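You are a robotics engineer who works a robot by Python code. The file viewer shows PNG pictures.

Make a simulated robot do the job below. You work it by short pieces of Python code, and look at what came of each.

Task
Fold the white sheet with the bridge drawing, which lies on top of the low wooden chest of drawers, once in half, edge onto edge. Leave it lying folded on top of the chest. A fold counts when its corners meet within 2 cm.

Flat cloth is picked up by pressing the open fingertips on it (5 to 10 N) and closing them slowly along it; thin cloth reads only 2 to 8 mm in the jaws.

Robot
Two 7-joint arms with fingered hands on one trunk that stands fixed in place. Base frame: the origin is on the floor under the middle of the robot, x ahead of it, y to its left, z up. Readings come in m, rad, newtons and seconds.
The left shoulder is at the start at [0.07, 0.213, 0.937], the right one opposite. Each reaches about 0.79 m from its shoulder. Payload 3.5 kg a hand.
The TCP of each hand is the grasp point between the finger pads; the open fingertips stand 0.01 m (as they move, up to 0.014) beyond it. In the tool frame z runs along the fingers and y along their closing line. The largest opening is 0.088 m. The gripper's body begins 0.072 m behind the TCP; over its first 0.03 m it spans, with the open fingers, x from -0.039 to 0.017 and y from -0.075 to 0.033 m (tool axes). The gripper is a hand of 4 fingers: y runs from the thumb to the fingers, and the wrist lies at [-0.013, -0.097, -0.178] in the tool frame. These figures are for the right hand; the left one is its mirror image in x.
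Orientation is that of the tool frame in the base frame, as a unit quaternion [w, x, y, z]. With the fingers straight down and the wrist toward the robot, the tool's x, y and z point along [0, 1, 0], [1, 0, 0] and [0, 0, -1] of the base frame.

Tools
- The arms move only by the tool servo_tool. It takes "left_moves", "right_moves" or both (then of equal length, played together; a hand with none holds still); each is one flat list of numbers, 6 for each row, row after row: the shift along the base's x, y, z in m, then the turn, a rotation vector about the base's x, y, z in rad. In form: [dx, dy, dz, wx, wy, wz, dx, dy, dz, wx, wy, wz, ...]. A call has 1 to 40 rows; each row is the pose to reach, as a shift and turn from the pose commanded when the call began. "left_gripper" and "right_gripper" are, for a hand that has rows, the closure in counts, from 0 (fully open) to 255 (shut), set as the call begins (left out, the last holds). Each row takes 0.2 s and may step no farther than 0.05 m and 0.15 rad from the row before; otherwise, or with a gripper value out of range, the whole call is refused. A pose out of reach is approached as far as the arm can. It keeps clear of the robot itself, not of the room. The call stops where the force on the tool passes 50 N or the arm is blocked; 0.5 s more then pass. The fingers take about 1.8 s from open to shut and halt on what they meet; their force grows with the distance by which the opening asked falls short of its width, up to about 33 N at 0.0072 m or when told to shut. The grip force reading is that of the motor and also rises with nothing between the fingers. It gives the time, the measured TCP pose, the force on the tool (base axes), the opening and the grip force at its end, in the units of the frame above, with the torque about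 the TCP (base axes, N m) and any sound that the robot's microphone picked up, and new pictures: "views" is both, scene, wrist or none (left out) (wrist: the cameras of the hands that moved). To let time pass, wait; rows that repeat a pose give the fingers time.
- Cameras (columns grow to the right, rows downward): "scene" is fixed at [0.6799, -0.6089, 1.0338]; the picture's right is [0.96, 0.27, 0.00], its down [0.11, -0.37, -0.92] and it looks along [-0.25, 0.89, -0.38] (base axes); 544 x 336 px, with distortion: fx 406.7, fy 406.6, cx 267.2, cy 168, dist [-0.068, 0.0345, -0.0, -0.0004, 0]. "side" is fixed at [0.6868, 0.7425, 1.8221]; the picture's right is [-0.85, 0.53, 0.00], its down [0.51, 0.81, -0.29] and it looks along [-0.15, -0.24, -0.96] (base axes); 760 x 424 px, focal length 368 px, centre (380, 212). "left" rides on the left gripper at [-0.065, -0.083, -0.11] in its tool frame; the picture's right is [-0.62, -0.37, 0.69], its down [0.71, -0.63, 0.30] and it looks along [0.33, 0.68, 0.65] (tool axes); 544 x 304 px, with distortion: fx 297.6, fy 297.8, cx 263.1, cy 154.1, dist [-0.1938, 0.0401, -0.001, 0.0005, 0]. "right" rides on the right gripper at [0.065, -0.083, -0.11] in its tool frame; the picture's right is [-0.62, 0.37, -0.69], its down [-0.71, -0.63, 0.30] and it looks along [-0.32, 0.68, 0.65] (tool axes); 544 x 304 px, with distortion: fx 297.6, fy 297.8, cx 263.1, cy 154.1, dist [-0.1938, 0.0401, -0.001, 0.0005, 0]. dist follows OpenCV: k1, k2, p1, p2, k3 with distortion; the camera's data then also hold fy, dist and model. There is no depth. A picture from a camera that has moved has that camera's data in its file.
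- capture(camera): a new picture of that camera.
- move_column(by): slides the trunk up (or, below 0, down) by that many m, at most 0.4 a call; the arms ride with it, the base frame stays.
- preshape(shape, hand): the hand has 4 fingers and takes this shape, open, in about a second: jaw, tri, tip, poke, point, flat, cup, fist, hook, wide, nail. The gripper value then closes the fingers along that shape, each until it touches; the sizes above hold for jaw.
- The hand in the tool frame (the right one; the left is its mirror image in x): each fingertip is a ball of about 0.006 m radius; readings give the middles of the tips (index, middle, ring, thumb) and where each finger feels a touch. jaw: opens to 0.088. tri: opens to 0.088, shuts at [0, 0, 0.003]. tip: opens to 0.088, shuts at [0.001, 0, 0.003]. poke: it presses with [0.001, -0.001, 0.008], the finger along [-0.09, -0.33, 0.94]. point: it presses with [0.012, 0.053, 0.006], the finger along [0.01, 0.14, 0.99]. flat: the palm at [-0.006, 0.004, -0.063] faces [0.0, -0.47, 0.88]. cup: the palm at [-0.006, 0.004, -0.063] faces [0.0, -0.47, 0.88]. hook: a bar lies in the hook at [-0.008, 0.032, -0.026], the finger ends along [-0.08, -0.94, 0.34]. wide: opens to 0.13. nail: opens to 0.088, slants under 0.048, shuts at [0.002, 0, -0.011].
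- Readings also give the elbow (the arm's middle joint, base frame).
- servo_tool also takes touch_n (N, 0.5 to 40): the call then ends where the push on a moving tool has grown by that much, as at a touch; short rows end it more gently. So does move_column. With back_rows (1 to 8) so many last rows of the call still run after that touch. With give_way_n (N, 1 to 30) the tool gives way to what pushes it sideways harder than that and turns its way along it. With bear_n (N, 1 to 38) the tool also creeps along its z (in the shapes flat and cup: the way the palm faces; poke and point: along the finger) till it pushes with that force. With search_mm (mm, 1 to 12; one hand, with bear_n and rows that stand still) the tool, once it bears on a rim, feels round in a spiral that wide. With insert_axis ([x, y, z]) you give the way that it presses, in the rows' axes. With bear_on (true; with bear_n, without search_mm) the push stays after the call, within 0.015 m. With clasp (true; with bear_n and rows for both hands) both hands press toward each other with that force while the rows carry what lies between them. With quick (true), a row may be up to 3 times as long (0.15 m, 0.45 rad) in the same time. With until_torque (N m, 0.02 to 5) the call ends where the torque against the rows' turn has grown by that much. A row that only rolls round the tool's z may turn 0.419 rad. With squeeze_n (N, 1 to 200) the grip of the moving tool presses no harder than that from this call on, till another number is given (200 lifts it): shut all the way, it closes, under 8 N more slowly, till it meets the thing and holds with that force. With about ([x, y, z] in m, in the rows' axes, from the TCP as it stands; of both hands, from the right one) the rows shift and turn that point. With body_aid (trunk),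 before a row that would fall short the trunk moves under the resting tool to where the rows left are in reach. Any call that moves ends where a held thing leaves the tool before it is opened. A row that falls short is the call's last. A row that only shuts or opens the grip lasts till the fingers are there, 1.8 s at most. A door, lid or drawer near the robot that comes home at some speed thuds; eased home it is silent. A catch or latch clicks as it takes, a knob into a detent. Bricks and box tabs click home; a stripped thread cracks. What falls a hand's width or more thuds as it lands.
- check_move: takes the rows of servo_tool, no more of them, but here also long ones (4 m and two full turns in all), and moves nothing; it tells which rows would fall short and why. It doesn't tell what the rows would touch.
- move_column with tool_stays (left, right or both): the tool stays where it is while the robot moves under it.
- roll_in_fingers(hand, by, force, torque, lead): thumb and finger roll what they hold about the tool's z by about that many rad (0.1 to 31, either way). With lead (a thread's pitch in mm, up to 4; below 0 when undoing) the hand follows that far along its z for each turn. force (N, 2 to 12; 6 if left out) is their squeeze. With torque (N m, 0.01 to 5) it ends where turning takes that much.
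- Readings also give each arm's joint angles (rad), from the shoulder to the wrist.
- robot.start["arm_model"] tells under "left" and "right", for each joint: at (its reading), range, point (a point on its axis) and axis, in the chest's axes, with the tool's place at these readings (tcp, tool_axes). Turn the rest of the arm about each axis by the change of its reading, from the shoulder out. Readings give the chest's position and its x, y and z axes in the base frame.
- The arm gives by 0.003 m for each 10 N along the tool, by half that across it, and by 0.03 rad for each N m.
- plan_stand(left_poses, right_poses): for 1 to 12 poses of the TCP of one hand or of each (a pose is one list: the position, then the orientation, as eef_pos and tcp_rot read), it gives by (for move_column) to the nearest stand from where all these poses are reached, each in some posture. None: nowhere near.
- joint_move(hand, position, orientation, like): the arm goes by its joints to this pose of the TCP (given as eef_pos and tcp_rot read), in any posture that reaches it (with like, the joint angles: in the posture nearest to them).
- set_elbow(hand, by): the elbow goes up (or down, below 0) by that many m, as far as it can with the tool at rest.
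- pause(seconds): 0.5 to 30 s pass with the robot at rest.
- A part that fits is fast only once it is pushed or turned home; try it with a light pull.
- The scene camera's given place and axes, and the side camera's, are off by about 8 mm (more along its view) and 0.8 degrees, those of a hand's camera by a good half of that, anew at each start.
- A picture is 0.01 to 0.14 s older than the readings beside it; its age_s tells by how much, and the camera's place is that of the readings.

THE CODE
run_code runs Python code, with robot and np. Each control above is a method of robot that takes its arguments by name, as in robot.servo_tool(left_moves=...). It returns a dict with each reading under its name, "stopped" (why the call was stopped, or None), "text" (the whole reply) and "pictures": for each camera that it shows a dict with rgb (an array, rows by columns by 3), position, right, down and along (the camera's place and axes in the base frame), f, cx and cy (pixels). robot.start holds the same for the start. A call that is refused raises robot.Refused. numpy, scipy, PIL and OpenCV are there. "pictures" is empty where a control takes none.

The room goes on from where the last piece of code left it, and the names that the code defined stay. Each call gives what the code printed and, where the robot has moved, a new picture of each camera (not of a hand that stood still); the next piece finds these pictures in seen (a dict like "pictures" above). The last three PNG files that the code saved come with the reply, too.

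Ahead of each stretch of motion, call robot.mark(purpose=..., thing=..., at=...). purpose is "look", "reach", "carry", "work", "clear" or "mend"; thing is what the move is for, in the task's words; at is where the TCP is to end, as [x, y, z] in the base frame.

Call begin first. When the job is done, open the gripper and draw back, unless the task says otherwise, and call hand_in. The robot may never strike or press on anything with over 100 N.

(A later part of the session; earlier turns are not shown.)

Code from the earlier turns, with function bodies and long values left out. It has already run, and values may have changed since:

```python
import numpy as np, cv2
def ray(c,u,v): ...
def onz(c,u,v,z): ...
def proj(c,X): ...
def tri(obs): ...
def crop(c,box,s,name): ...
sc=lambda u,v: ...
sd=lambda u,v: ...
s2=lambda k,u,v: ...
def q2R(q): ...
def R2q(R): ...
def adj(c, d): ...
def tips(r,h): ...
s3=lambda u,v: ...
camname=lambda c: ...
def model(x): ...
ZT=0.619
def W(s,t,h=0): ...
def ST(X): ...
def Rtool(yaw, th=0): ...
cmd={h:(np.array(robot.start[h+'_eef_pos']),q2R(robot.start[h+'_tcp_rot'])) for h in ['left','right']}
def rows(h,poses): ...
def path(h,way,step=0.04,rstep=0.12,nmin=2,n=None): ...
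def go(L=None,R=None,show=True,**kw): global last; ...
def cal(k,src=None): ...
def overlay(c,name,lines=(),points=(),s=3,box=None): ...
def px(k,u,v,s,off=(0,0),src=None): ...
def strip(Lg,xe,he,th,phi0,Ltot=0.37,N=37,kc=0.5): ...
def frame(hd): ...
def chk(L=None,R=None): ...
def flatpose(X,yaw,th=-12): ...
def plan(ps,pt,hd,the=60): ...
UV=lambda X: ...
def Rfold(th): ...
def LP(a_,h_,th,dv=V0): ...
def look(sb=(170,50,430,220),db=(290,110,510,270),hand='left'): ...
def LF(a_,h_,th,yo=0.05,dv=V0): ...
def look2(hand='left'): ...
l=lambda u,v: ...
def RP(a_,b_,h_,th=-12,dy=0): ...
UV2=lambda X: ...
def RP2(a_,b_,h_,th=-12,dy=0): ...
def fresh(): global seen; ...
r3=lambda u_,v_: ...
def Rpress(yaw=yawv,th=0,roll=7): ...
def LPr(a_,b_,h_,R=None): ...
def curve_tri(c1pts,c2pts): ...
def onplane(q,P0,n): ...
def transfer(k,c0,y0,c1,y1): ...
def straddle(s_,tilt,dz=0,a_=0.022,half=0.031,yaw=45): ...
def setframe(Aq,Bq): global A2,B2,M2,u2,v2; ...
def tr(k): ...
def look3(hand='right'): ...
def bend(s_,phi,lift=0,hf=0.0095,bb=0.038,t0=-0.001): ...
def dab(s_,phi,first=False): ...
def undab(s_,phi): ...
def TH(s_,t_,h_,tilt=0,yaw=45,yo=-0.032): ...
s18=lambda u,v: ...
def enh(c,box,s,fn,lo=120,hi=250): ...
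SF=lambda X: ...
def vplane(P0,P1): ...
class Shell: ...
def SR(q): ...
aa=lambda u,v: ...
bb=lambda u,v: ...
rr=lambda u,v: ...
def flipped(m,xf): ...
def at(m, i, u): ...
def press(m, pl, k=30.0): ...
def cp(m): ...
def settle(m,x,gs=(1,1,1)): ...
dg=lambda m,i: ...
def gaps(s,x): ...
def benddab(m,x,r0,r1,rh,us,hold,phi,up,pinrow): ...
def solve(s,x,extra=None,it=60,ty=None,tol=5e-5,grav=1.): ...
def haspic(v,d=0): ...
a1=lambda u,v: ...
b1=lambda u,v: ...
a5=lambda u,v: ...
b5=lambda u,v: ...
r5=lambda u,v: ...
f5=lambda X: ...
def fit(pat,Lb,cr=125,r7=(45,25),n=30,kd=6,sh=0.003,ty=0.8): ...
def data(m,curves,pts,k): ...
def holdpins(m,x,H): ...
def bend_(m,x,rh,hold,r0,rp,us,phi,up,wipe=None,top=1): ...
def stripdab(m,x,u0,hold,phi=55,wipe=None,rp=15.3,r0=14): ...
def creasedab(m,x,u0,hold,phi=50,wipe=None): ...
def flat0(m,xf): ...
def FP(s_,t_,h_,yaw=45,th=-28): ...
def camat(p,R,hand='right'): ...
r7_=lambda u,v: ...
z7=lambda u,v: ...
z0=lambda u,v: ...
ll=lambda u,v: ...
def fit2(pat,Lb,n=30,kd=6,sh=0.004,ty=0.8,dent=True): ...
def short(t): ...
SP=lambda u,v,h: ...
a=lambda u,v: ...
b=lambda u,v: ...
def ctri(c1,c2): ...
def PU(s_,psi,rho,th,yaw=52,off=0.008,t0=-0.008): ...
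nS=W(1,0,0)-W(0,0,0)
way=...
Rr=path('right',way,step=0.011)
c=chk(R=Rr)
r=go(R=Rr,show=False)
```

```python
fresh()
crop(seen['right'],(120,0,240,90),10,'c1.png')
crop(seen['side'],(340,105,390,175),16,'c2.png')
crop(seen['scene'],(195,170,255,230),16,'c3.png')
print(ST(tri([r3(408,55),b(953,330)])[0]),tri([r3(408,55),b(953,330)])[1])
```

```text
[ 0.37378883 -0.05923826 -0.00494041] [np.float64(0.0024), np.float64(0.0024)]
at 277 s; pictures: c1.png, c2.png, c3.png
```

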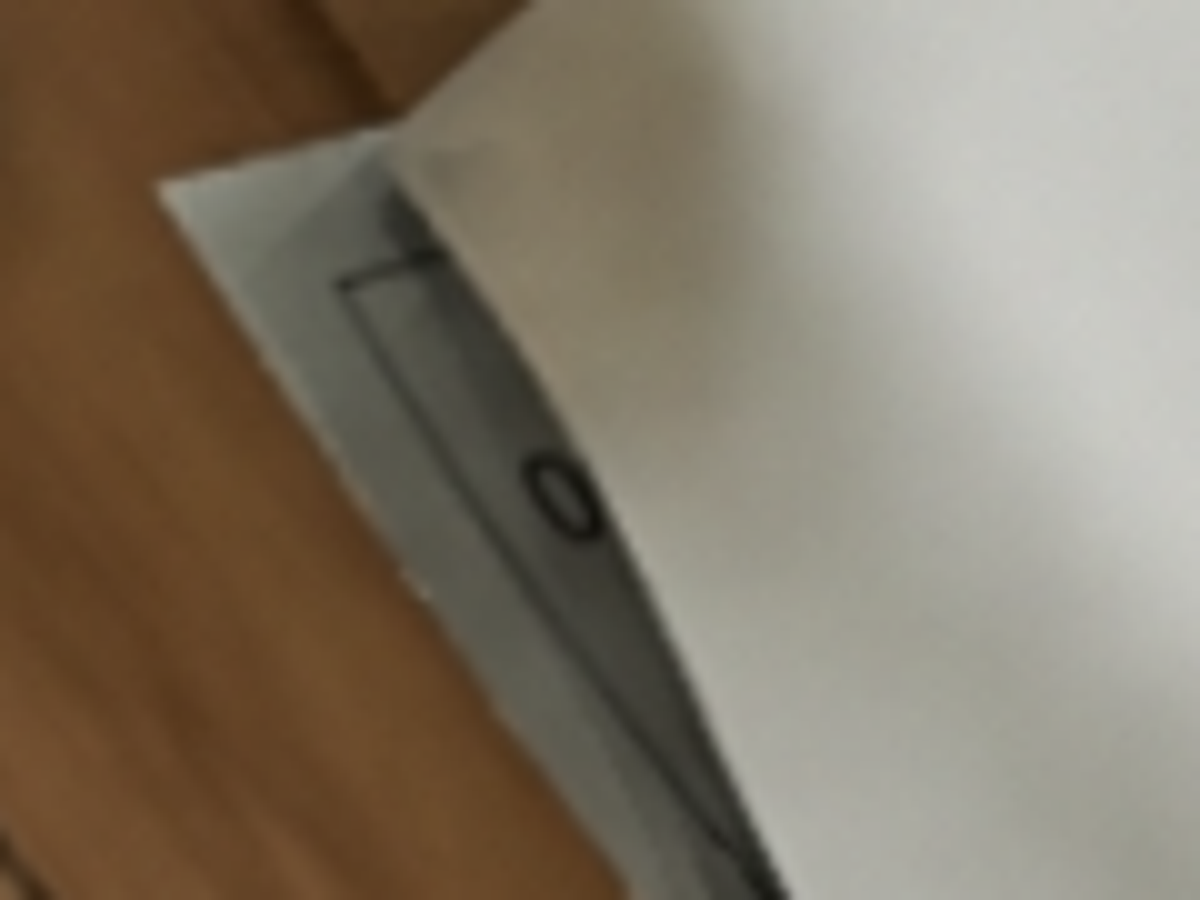

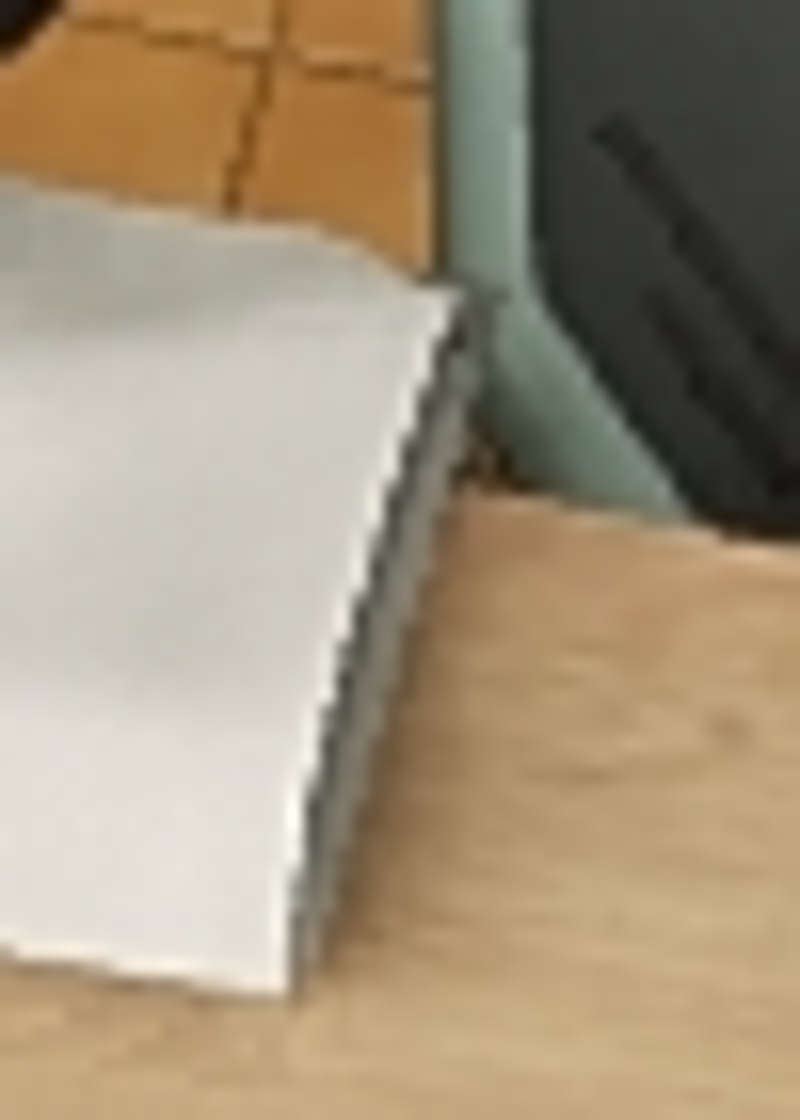

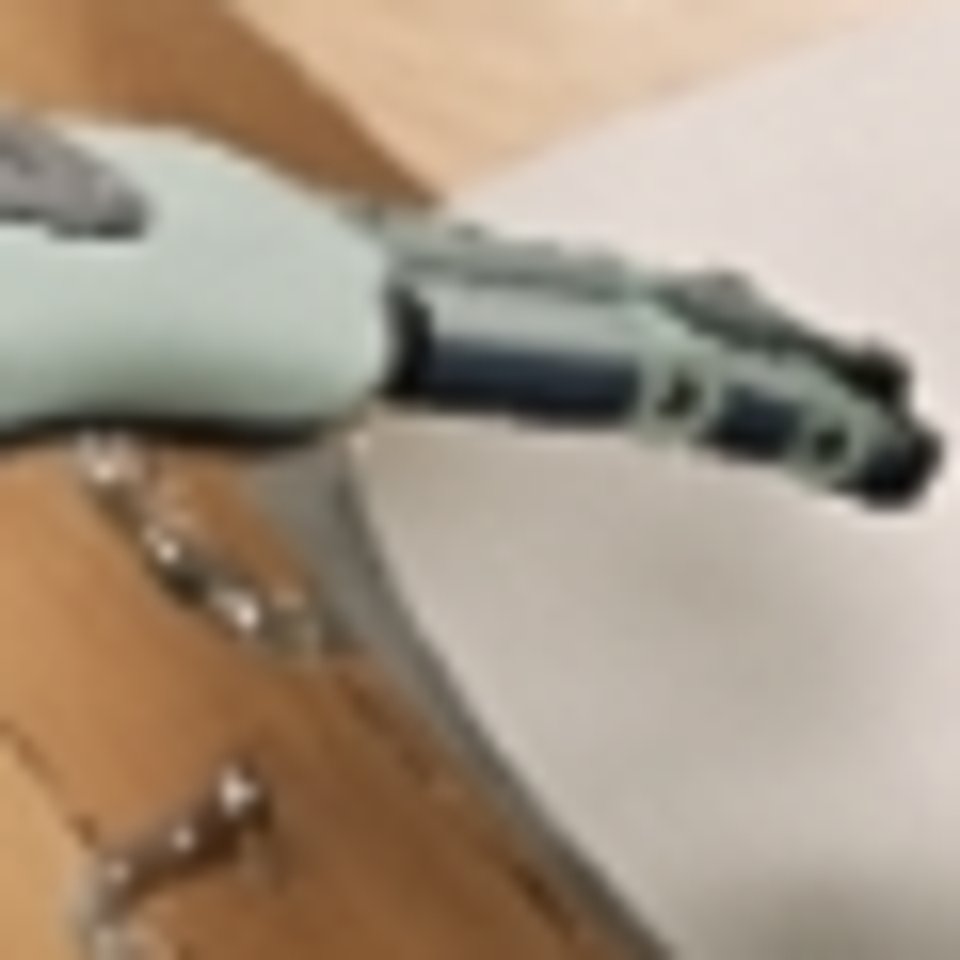

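```python
c=seen['right']
print(np.round(ST(np.array(c['position'])),3))
for h in [-0.010,-0.005,0.0,0.005]:
    print(h,'A',np.round(ST(onz(c,135.5,18.5,ZT+h)),4),'D',np.round(ST(onz(c,158,14,ZT+h)),4))
```

```text
[ 0.29  -0.226  0.117]
-0.01 A [ 0.3756 -0.0424 -0.01  ] D [ 0.3767 -0.0133 -0.01  ]
-0.005 A [ 0.3722 -0.0496 -0.005 ] D [ 0.3733 -0.0217 -0.005 ]
0.0 A [ 0.3689 -0.0568  0.    ] D [ 0.3699 -0.03    0.    ]
0.005 A [ 0.3655 -0.0641  0.005 ] D [ 0.3665 -0.0384  0.005 ]
at 277 s; pictures: none, as the robot has not moved
```

```python
fresh()
look3('right')
import numpy as np
try:
    out=ctri([a(372,328),a(450,293),a(550,260),a(645,226)],[b(936,343),b(900,420),b(870,520),b(845,630),b(838,738)])
    print(out)
except Exception as e:
    print('err',e)
for s0 in [0.375,0.381]:
    Pn=W(s0,0,0)
    print(s0)
    for q in [(372,328),(450,293),(550,260),(645,226)]:
        print('  scene',q,np.round(ST(onplane(a(*q),Pn,nS)),4))
    for q in [(936,343),(900,420),(870,520),(845,630),(838,738)]:
        print('  side',q,np.round(ST(onplane(b(*q),Pn,nS)),4))
```

```text
[[372 -25  32   0]
 [369   1  39   0]
 [368  35  44   0]
 [368  70  48   0]]
0.375
  scene (372, 328) [ 0.375 -0.024  0.03 ]
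  scene (450, 293) [0.375  0.0033 0.0361]
  scene (550, 260) [0.375  0.039  0.0399]
  scene (645, 226) [0.375  0.074  0.0446]
  side (936, 343) [ 0.375  -0.0212  0.0479]
  side (900, 420) [0.375  0.0334 0.0831]
  side (870, 520) [0.375  0.0804 0.0912]
  side (845, 630) [0.375  0.1223 0.0833]
  side (838, 738) [0.375  0.1461 0.0376]
0.381
  scene (372, 328) [ 0.381  -0.0215  0.0271]
  scene (450, 293) [0.381  0.006  0.0332]
  scene (550, 260) [0.381 0.042 0.037]
  scene (645, 226) [0.381  0.0773 0.0418]
  side (936, 343) [ 0.381  -0.0011  0.0837]
  side (900, 420) [0.381  0.0518 0.1178]
  side (870, 520) [0.381  0.0974 0.1256]
  side (845, 630) [0.381 0.138 0.118]
  side (838, 738) [0.381  0.161  0.0737]
at 279 s; pictures: v1.png, v2.png, v_hand.png
```

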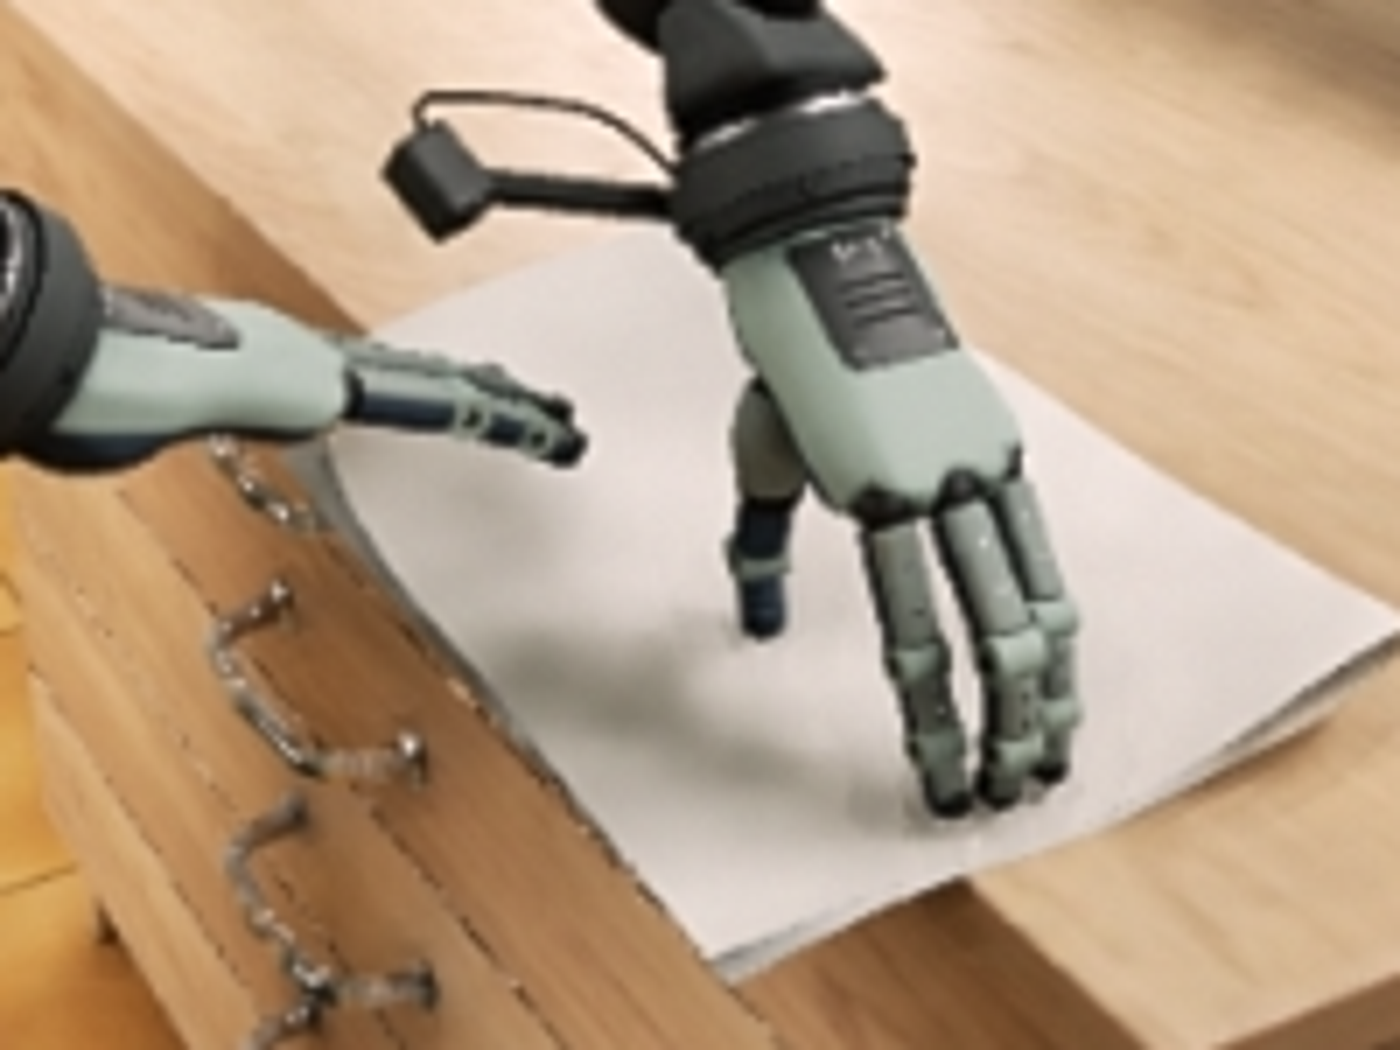

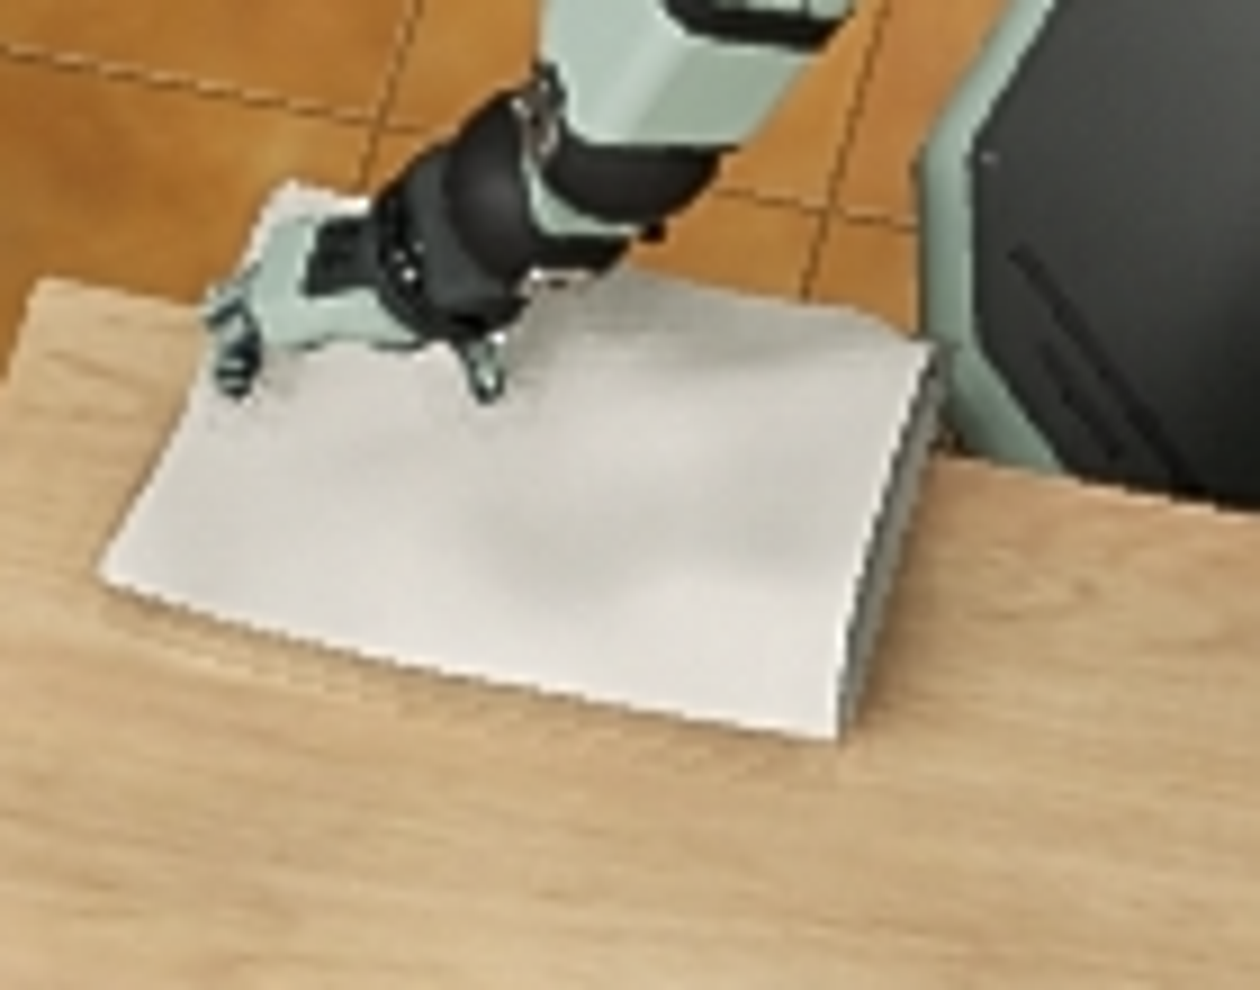

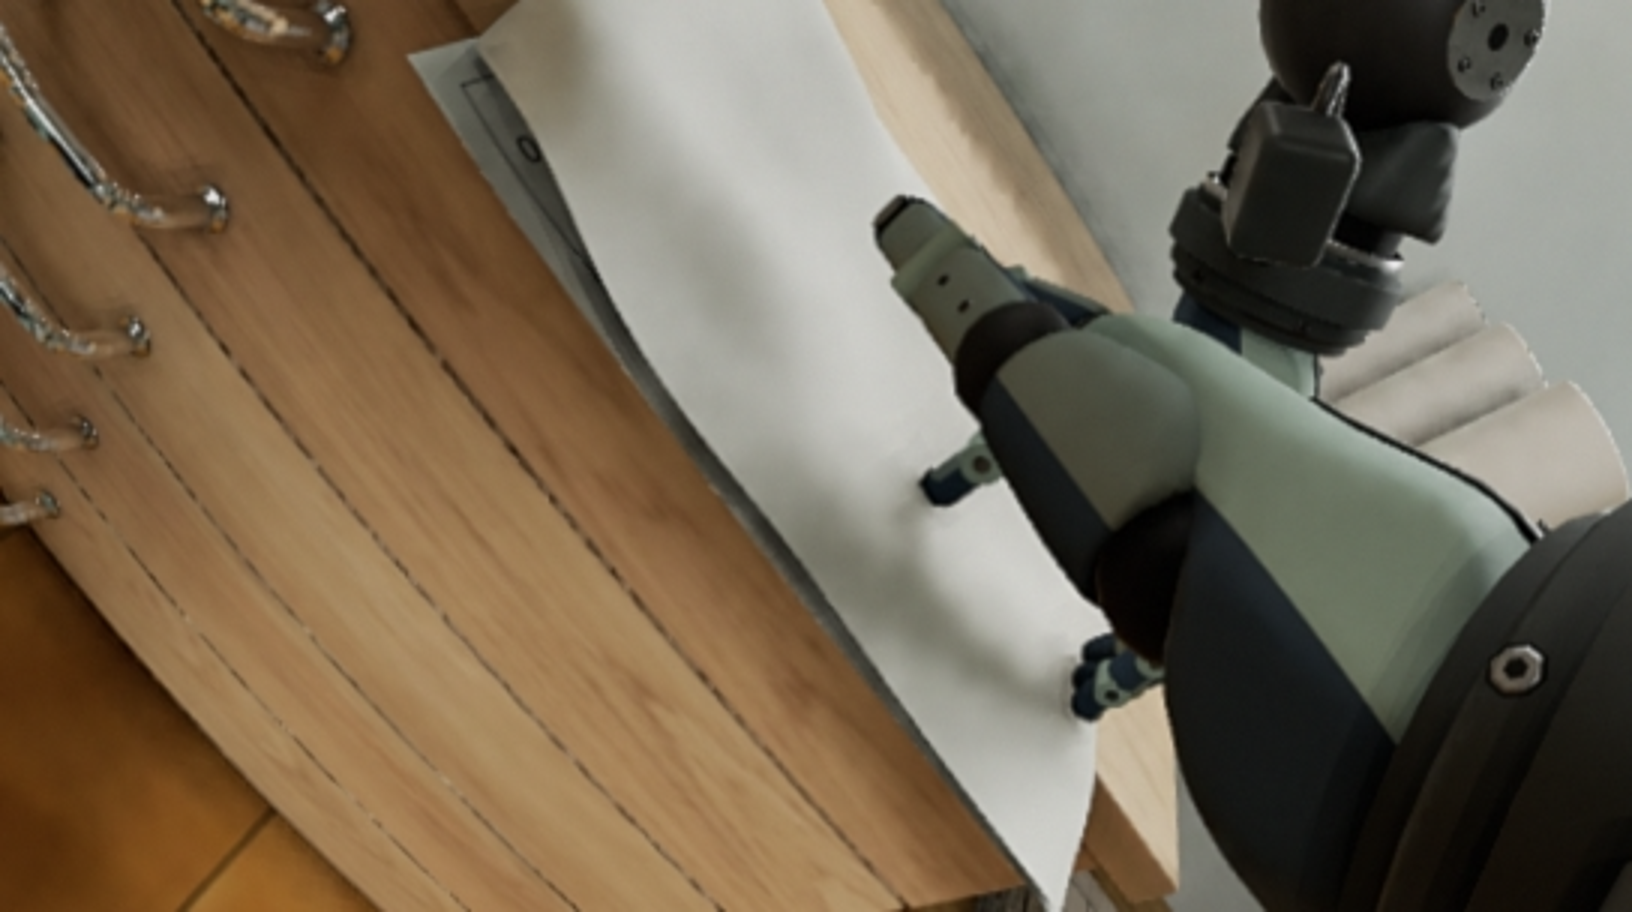

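```python
E_r=[r3(476,42),r3(515,105),r3(553,170),r3(580,245),r3(615,315),r3(650,365),r3(700,440),r3(770,520),r3(850,630),r3(950,770),r3(1055,905)]
E_s=[a(326,447),a(335,480),a(355,520),a(400,575),a(450,645),a(510,725),a(590,820),a(710,960)]
E_b=[b(936,343),b(905,338),b(860,315),b(800,303),b(720,288),b(635,270)]
print(ctri(E_s,E_r))
print(ctri(E_b,E_r))
im=enh(seen['right']['rgb'][0:150,120:300]) if False else None
crop(seen['right'],(125,0,305,150),7,'c1.png')
from PIL import Image, ImageOps
I=Image.open('c1.png').convert('L'); A_=np.array(I).astype(float)
A_=np.clip((A_-110)/(205-110),0,1)*255
Image.fromarray(A_.astype(np.uint8)).save('c2.png')
```

```text
[[354 -50   4   0]
 [332 -56   4   0]
 [315 -57  -1   0]
 [287 -55  -6   0]
 [238 -62  -2   0]
 [192 -66  -1   0]
 [146 -67  -2   0]
 [ 88 -65  -8   3]]
[[367 -46   3   0]
 [354 -47   2   0]
 [334 -52   3   0]
 [308 -56  -3   0]
 [273 -57  -6   0]
 [237 -57  -5   0]]
at 279 s; pictures: c1.png, c2.png
```

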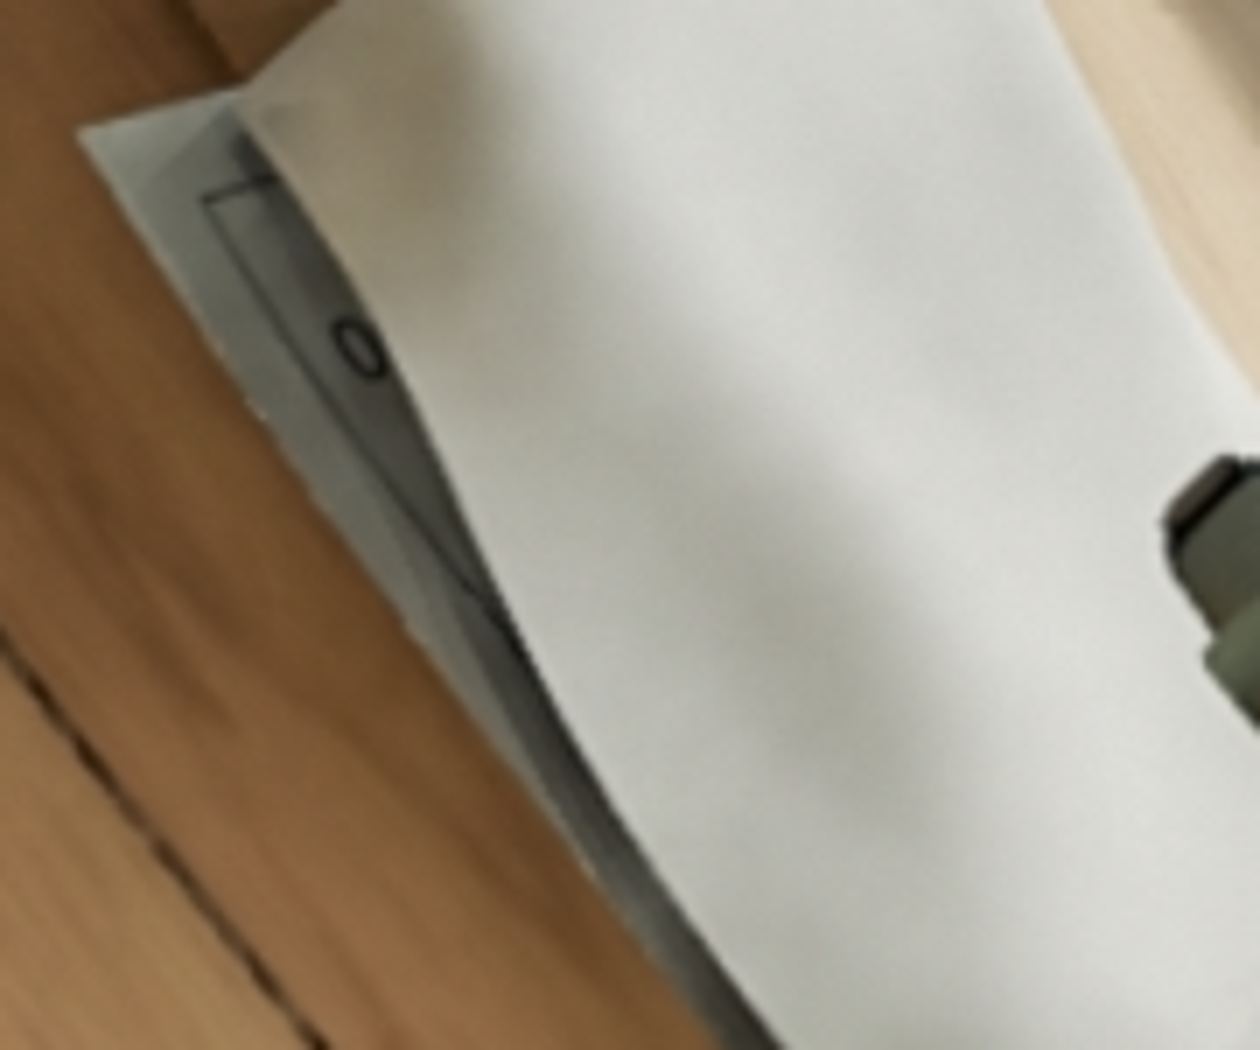

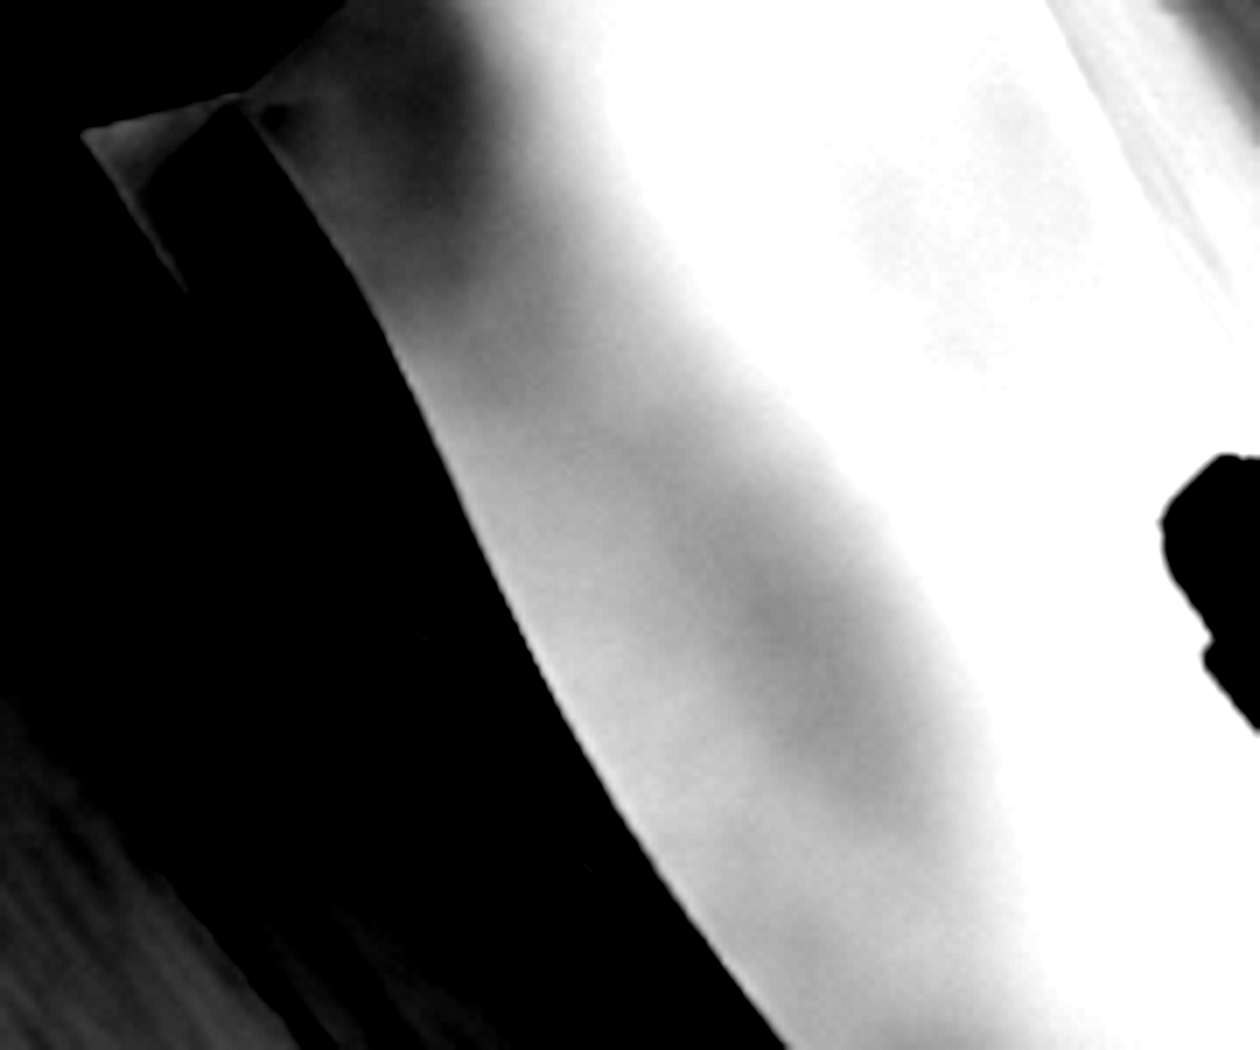

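```python
def LJ(s_,t_,h_,yaw,th=-1.5):
    return (W(s_,t_,h_),Rtool(yaw,th))
lt=np.array([[-0.0048, 0.0479, 0.003], [0.0096, 0.0498, 0.0033], [0.0229, 0.0516, -0.0001], [0.0004, -0.0479, 0.0015]])
print('now',np.round([ST(cmd['left'][0]+cmd['left'][1]@x) for x in lt],4))
for yaw in [-22,-19]:
    P=LJ(0.317,-0.004,0.0112,yaw)
    print(yaw,np.round([ST(P[0]+P[1]@x) for x in lt],4))
PL=LJ(0.317,-0.004,0.0112,-21)
L0=cmd['left']
Rw=[FP(0.15,-0.02,0.045,48,-10),FP(0.15,0.014,0.0085,48,-10)]
Lw=[L0,L0]
Lw+=[LJ(0.148,0.0125,0.065,-45),LJ(0.317,-0.004,0.065,-21),PL]; Rw+=[Rw[-1]]*3
more=[FP(0.15,-0.03,0.035,50,-14),FP(0.16,-0.08,0.015,52,-22),FP(0.17,-0.08,-0.03,52,-30),FP(0.22,-0.05,-0.035,55,-30),FP(0.30,-0.045,-0.035,62,-30),FP(0.36,-0.046,-0.035,66,-30),FP(0.36,-0.046,-0.01,66,-30),FP(0.36,-0.045,0.010,66,-30)]
Rw+=more; Lw+=[PL]*len(more)
print(chk(L=Lw,R=Rw))
```

```text
now [[0.1009 0.0074 0.0094]
 [0.0991 0.0218 0.0091]
 [0.0974 0.0351 0.0126]
 [0.1968 0.0123 0.0085]]
-22 [[ 0.271   0.0103  0.0095]
 [ 0.2748  0.0243  0.0092]
 [ 0.2785  0.0372  0.0127]
 [ 0.3612 -0.0223  0.0084]]
-19 [[ 0.2718  0.0127  0.0095]
 [ 0.2764  0.0265  0.0092]
 [ 0.2807  0.0392  0.0127]
 [ 0.3602 -0.0246  0.0084]]
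every row is in reach
at 282 s; pictures: scene, side
```

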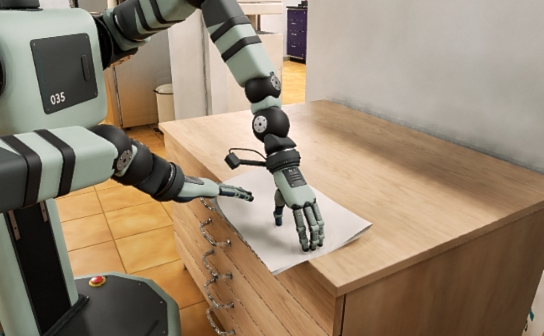

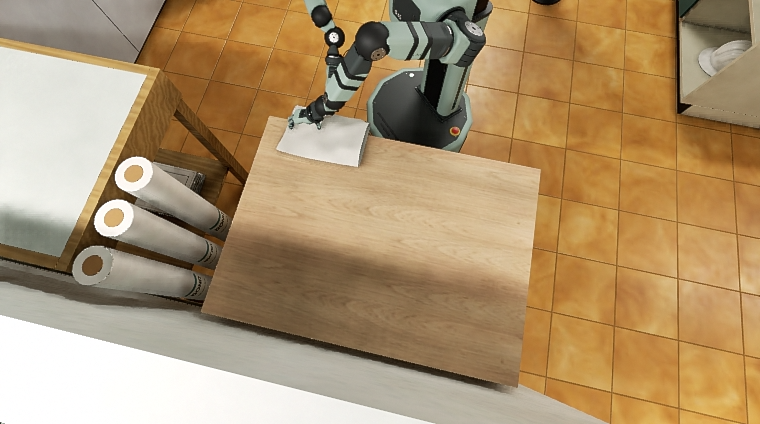

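```python
way=[FP(0.20,-0.034,0.052,50,-11),FP(0.155,-0.030,0.035,48,-10),FP(0.15,-0.005,0.022,48,-10),FP(0.15,0.014,0.014,48,-10)]
Rr=path('right',way,step=0.018)
c=chk(R=Rr); print(c,len(Rr)); assert 'every row' in c
Pp=FP(0.15,0.014,0.0085,48,-10)
robot.mark(purpose='mend',thing='white sheet with the bridge drawing',at=[float(x) for x in Pp[0]])
r=go(R=Rr,show=False)
r=go(R=[cmd['right']]*5,bear_n=2.5,insert_axis=[0,0,-1],bear_on=True,show=False)
print(np.round([ST(x) for x in tips(r,'right')],4), r['stopped'], r['right_ft_force'], r['left_ft_force'])
print(ST(cmd['right'][0]),ST(np.array(r['right_eef_pos'])))
fresh(); look3('right')
```

```text
every row is in reach 9
[[ 0.1698  0.0066  0.0119]
 [ 0.1519  0.0151  0.0076]
 [ 0.1327  0.0082  0.01  ]
 [ 0.1919 -0.0333  0.0231]] None [0.4, -0.4, -0.4] [0.7, -1.3, 4.5]
[ 0.15535136 -0.07106423 -0.0238    ] [ 0.15535136 -0.07106423 -0.0238    ]
at 288 s; pictures: scene, right, side, v1.png, v2.png, v_hand.png
```

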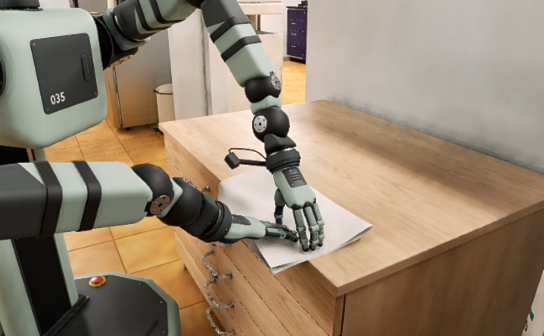

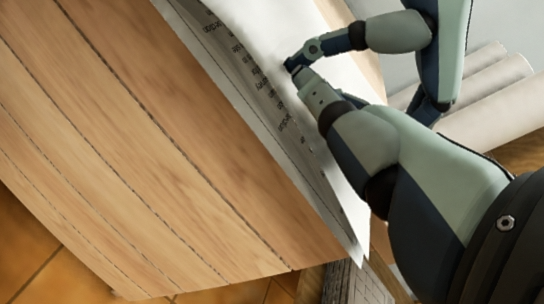

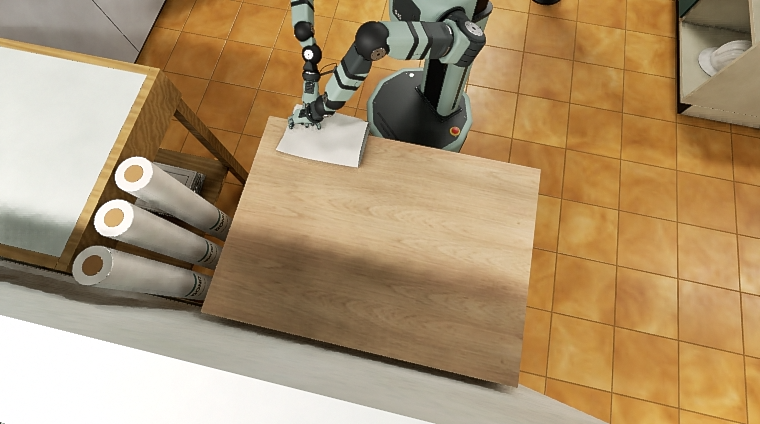

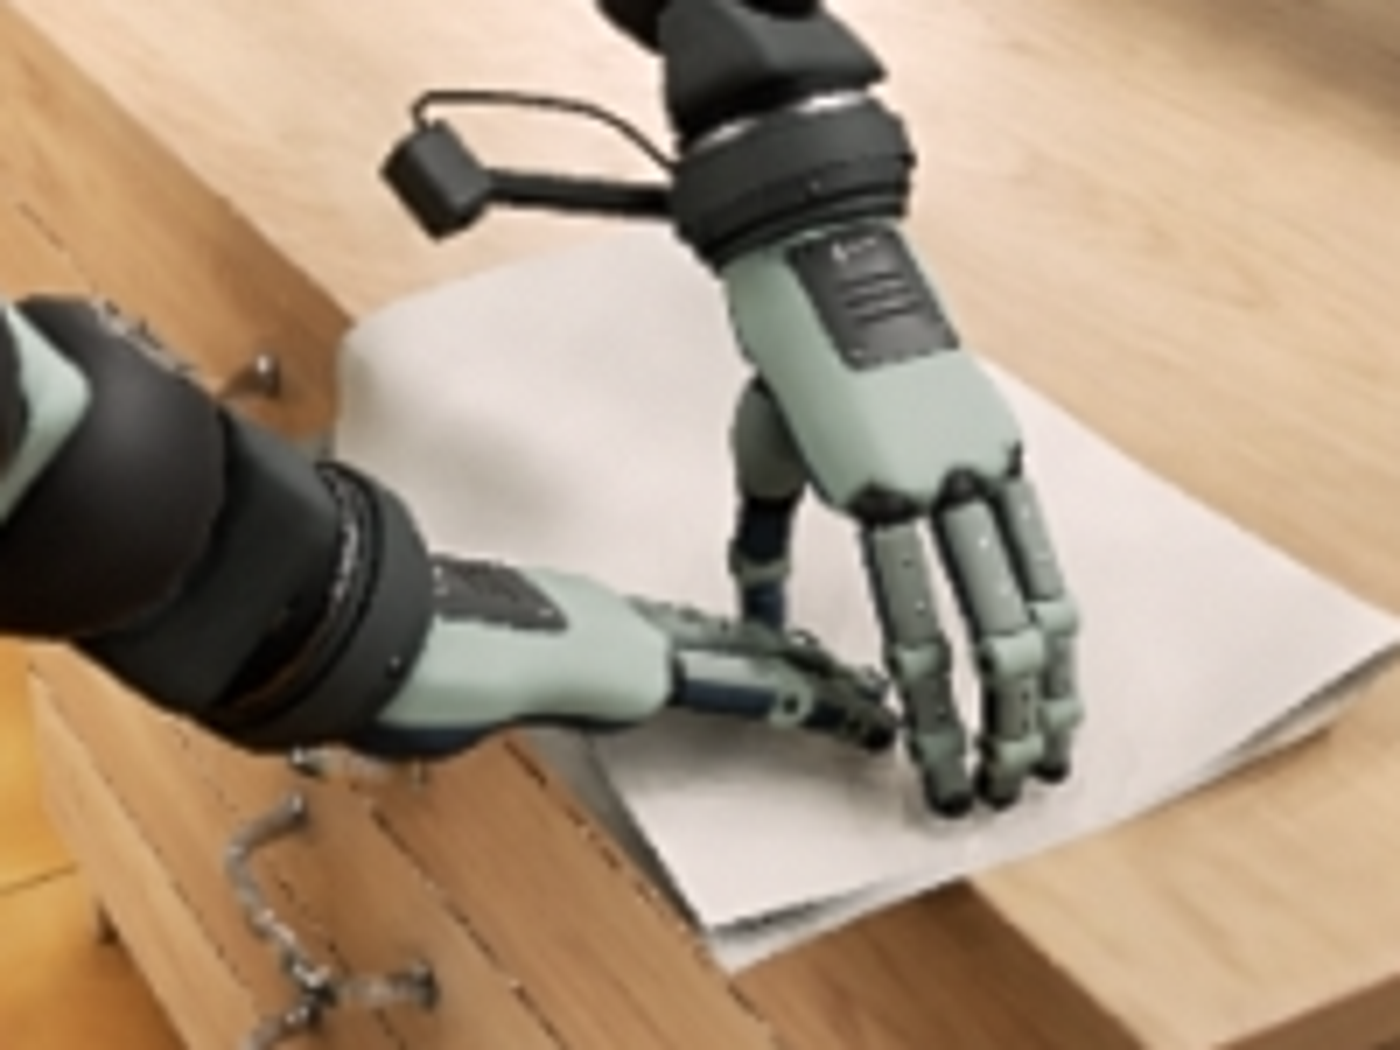

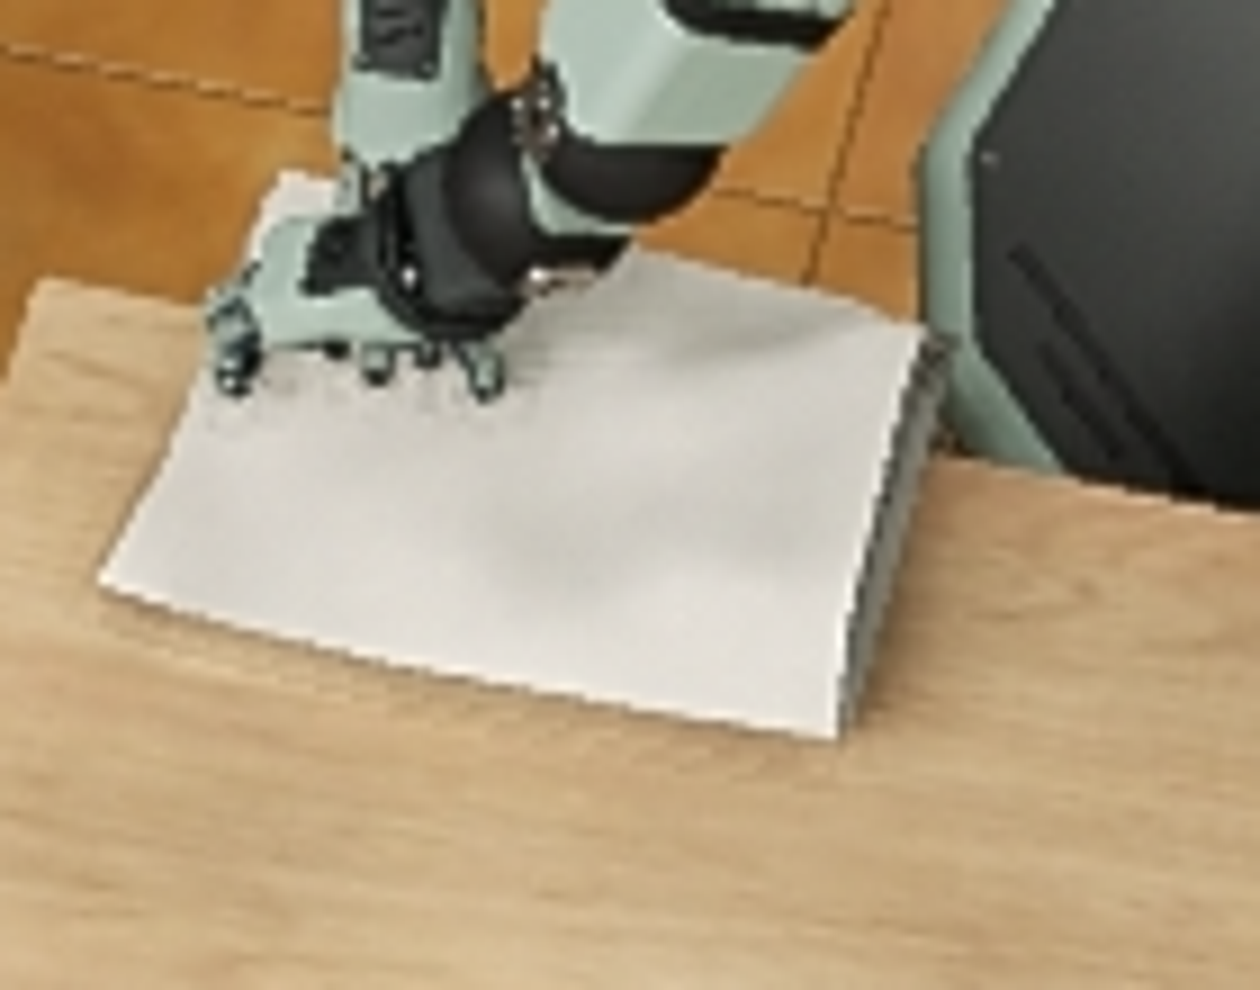

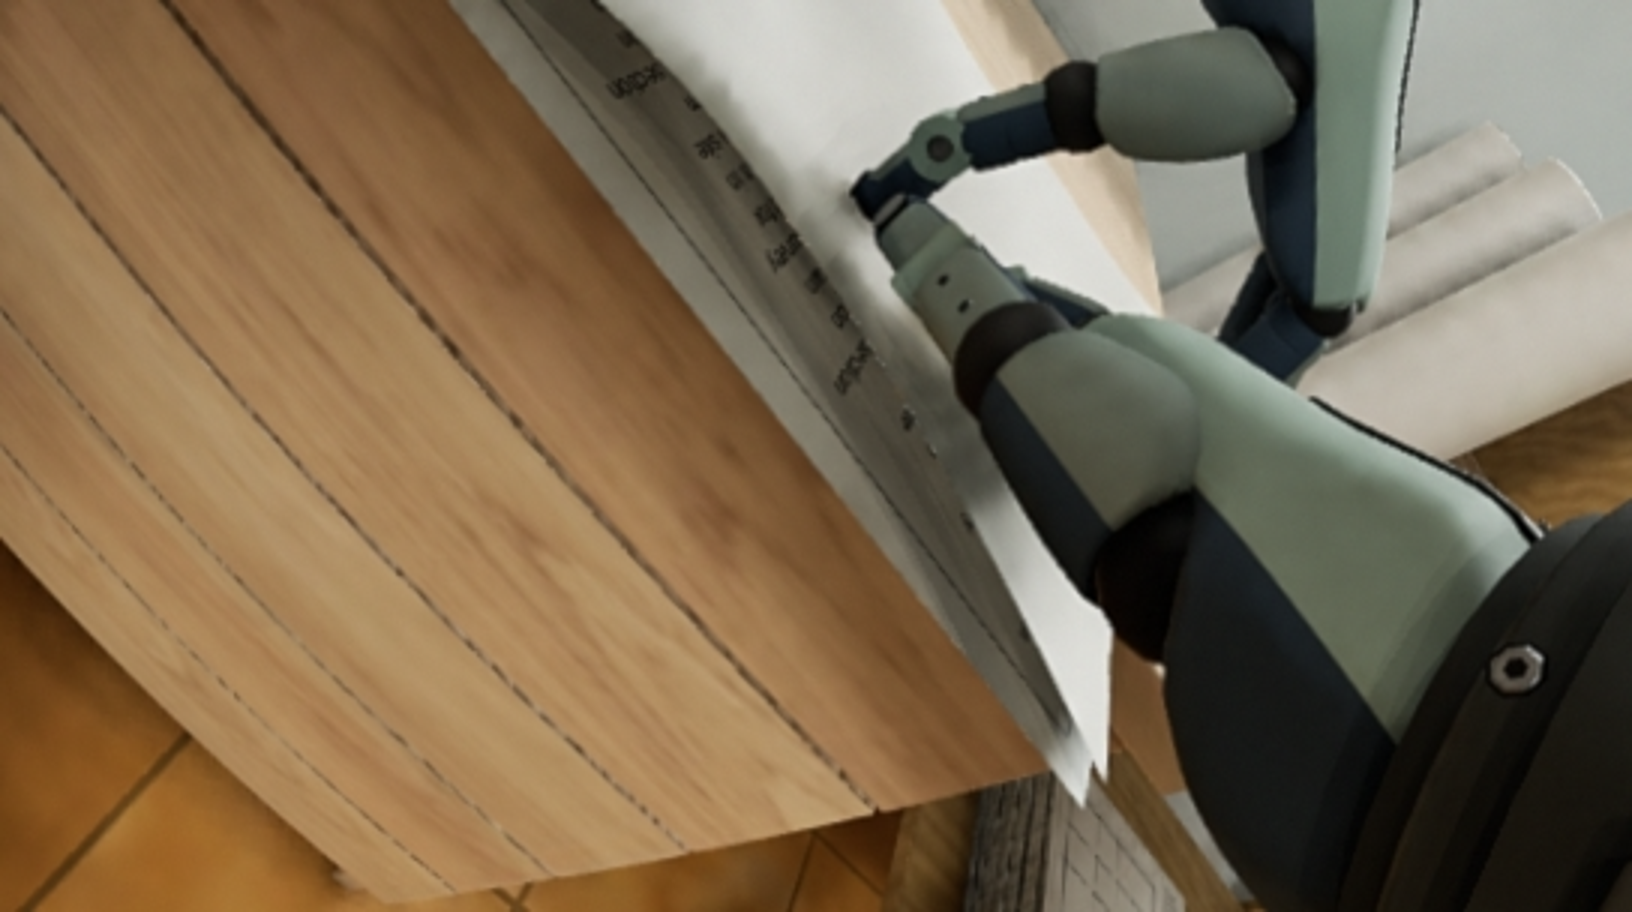

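```python
print(short(r['text']))
q=robot.capture(camera='scene')
print(q.keys()); print(q['text'][:1500])
```

```text
time: 287.5
left_eef_pos: [0.549, 0.0098, 0.6294]
left_tcp_rot: [0.011, 0.924, 0.382, 0.004]
left_ft_force: [0.7, -1.3, 4.5]
left_mean force: [0.16, -0.21, 4.3]
left_stil
dict_keys(['stopped', 'text', 'taken', 'pictures'])
taken
at 290 s; pictures: none, as the robot has not moved
```

```python
print(r['text'])
```

```text
time: 287.5
left_eef_pos: [0.549, 0.0098, 0.6294]
left_tcp_rot: [0.011, 0.924, 0.382, 0.004]
left_ft_force: [0.7, -1.3, 4.5]
left_mean force: [0.16, -0.21, 4.3]
left_still pressing with: 4
left_wrist_torque: [0.1, 0.12, 0.05]
left_width: 0.0778
left_grasp_force: 0.0
left_shape: jaw
left_fingertips: [[-0.0049, 0.0486, 0.0019], [0.0083, 0.049, 0.0028], [0.0229, 0.0516, -0.0001], [-0.0013, -0.0464, 0.002]]
left_joint angles: [2.073, -0.202, 0.112, 1.593, -0.335, 0.12, -0.494]
left_elbow: [0.3395, 0.1491, 1.0508]
right_eef_pos: [0.4854, -0.0438, 0.5952]
right_tcp_rot: [0.029, 0.355, 0.931, 0.079]
right_ft_force: [0.4, -0.4, -0.4]
right_mean force: [-0.09, -0.11, -0.01]
right_still pressing with: 2.5
right_wrist_torque: [0.03, -0.04, -0.02]
right_width: 0.0
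right_grasp_force: 0.1
right_shape: flat
right_fingertips: [[0.0101, 0.0832, -0.022], [-0.0083, 0.0899, -0.0166], [-0.0271, 0.0824, -0.0203], [0.0344, 0.0471, -0.0395]]
right_joint angles: [1.234, 0.74, 1.48, 1.88, 0.461, 0.419, -1.642]
right_elbow: [0.2921, -0.39, 0.8562]
right joints allow a turn about the tool's z of: [0.873, -2.618]
trunk travel left (down, up): [-0.5, 0.34]
chest position: [0.004, -0.001, 0.9371]
chest axes: [[1.0, -0.0001, -0.003], [0.0001, 1.0, 0.0009], [0.003, -0.0009, 1.0]]
at 290 s; pictures: none, as the robot has not moved
```

```python
way=[LJ(0.148,0.0125,0.03,-45),LJ(0.152,0.0125,0.068,-45),LJ(0.24,0.006,0.075,-33),LJ(0.315,-0.004,0.068,-21),LJ(0.317,-0.004,0.052,-21)]
Lr=path('left',way,step=0.02)
c=chk(L=Lr); print(c,len(Lr)); assert 'every row' in c
robot.mark(purpose='mend',thing='white sheet with the bridge drawing',at=[float(x) for x in PL[0]])
r=go(L=Lr,show=False)
print(np.round([ST(x) for x in tips(r,'left')],4), r['stopped'], r['right_ft_force'], r['left_ft_force'])
print(np.round([ST(x) for x in tips(r,'right')],4))
fresh(); look3('left')
```

```text
every row is in reach 15
[[ 0.2693  0.0094  0.0485]
 [ 0.2737  0.022   0.0467]
 [ 0.2777  0.036   0.0506]
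 [ 0.3615 -0.0258  0.0468]] None [0.0, 0.3, 2.0] [0.4, 0.0, -0.8]
[[ 0.1697  0.0064  0.0124]
 [ 0.1511  0.0144  0.0071]
 [ 0.1325  0.008   0.0105]
 [ 0.1918 -0.0334  0.0234]]
at 296 s; pictures: scene, left, side, v1.png, v2.png, v_hand.png
```

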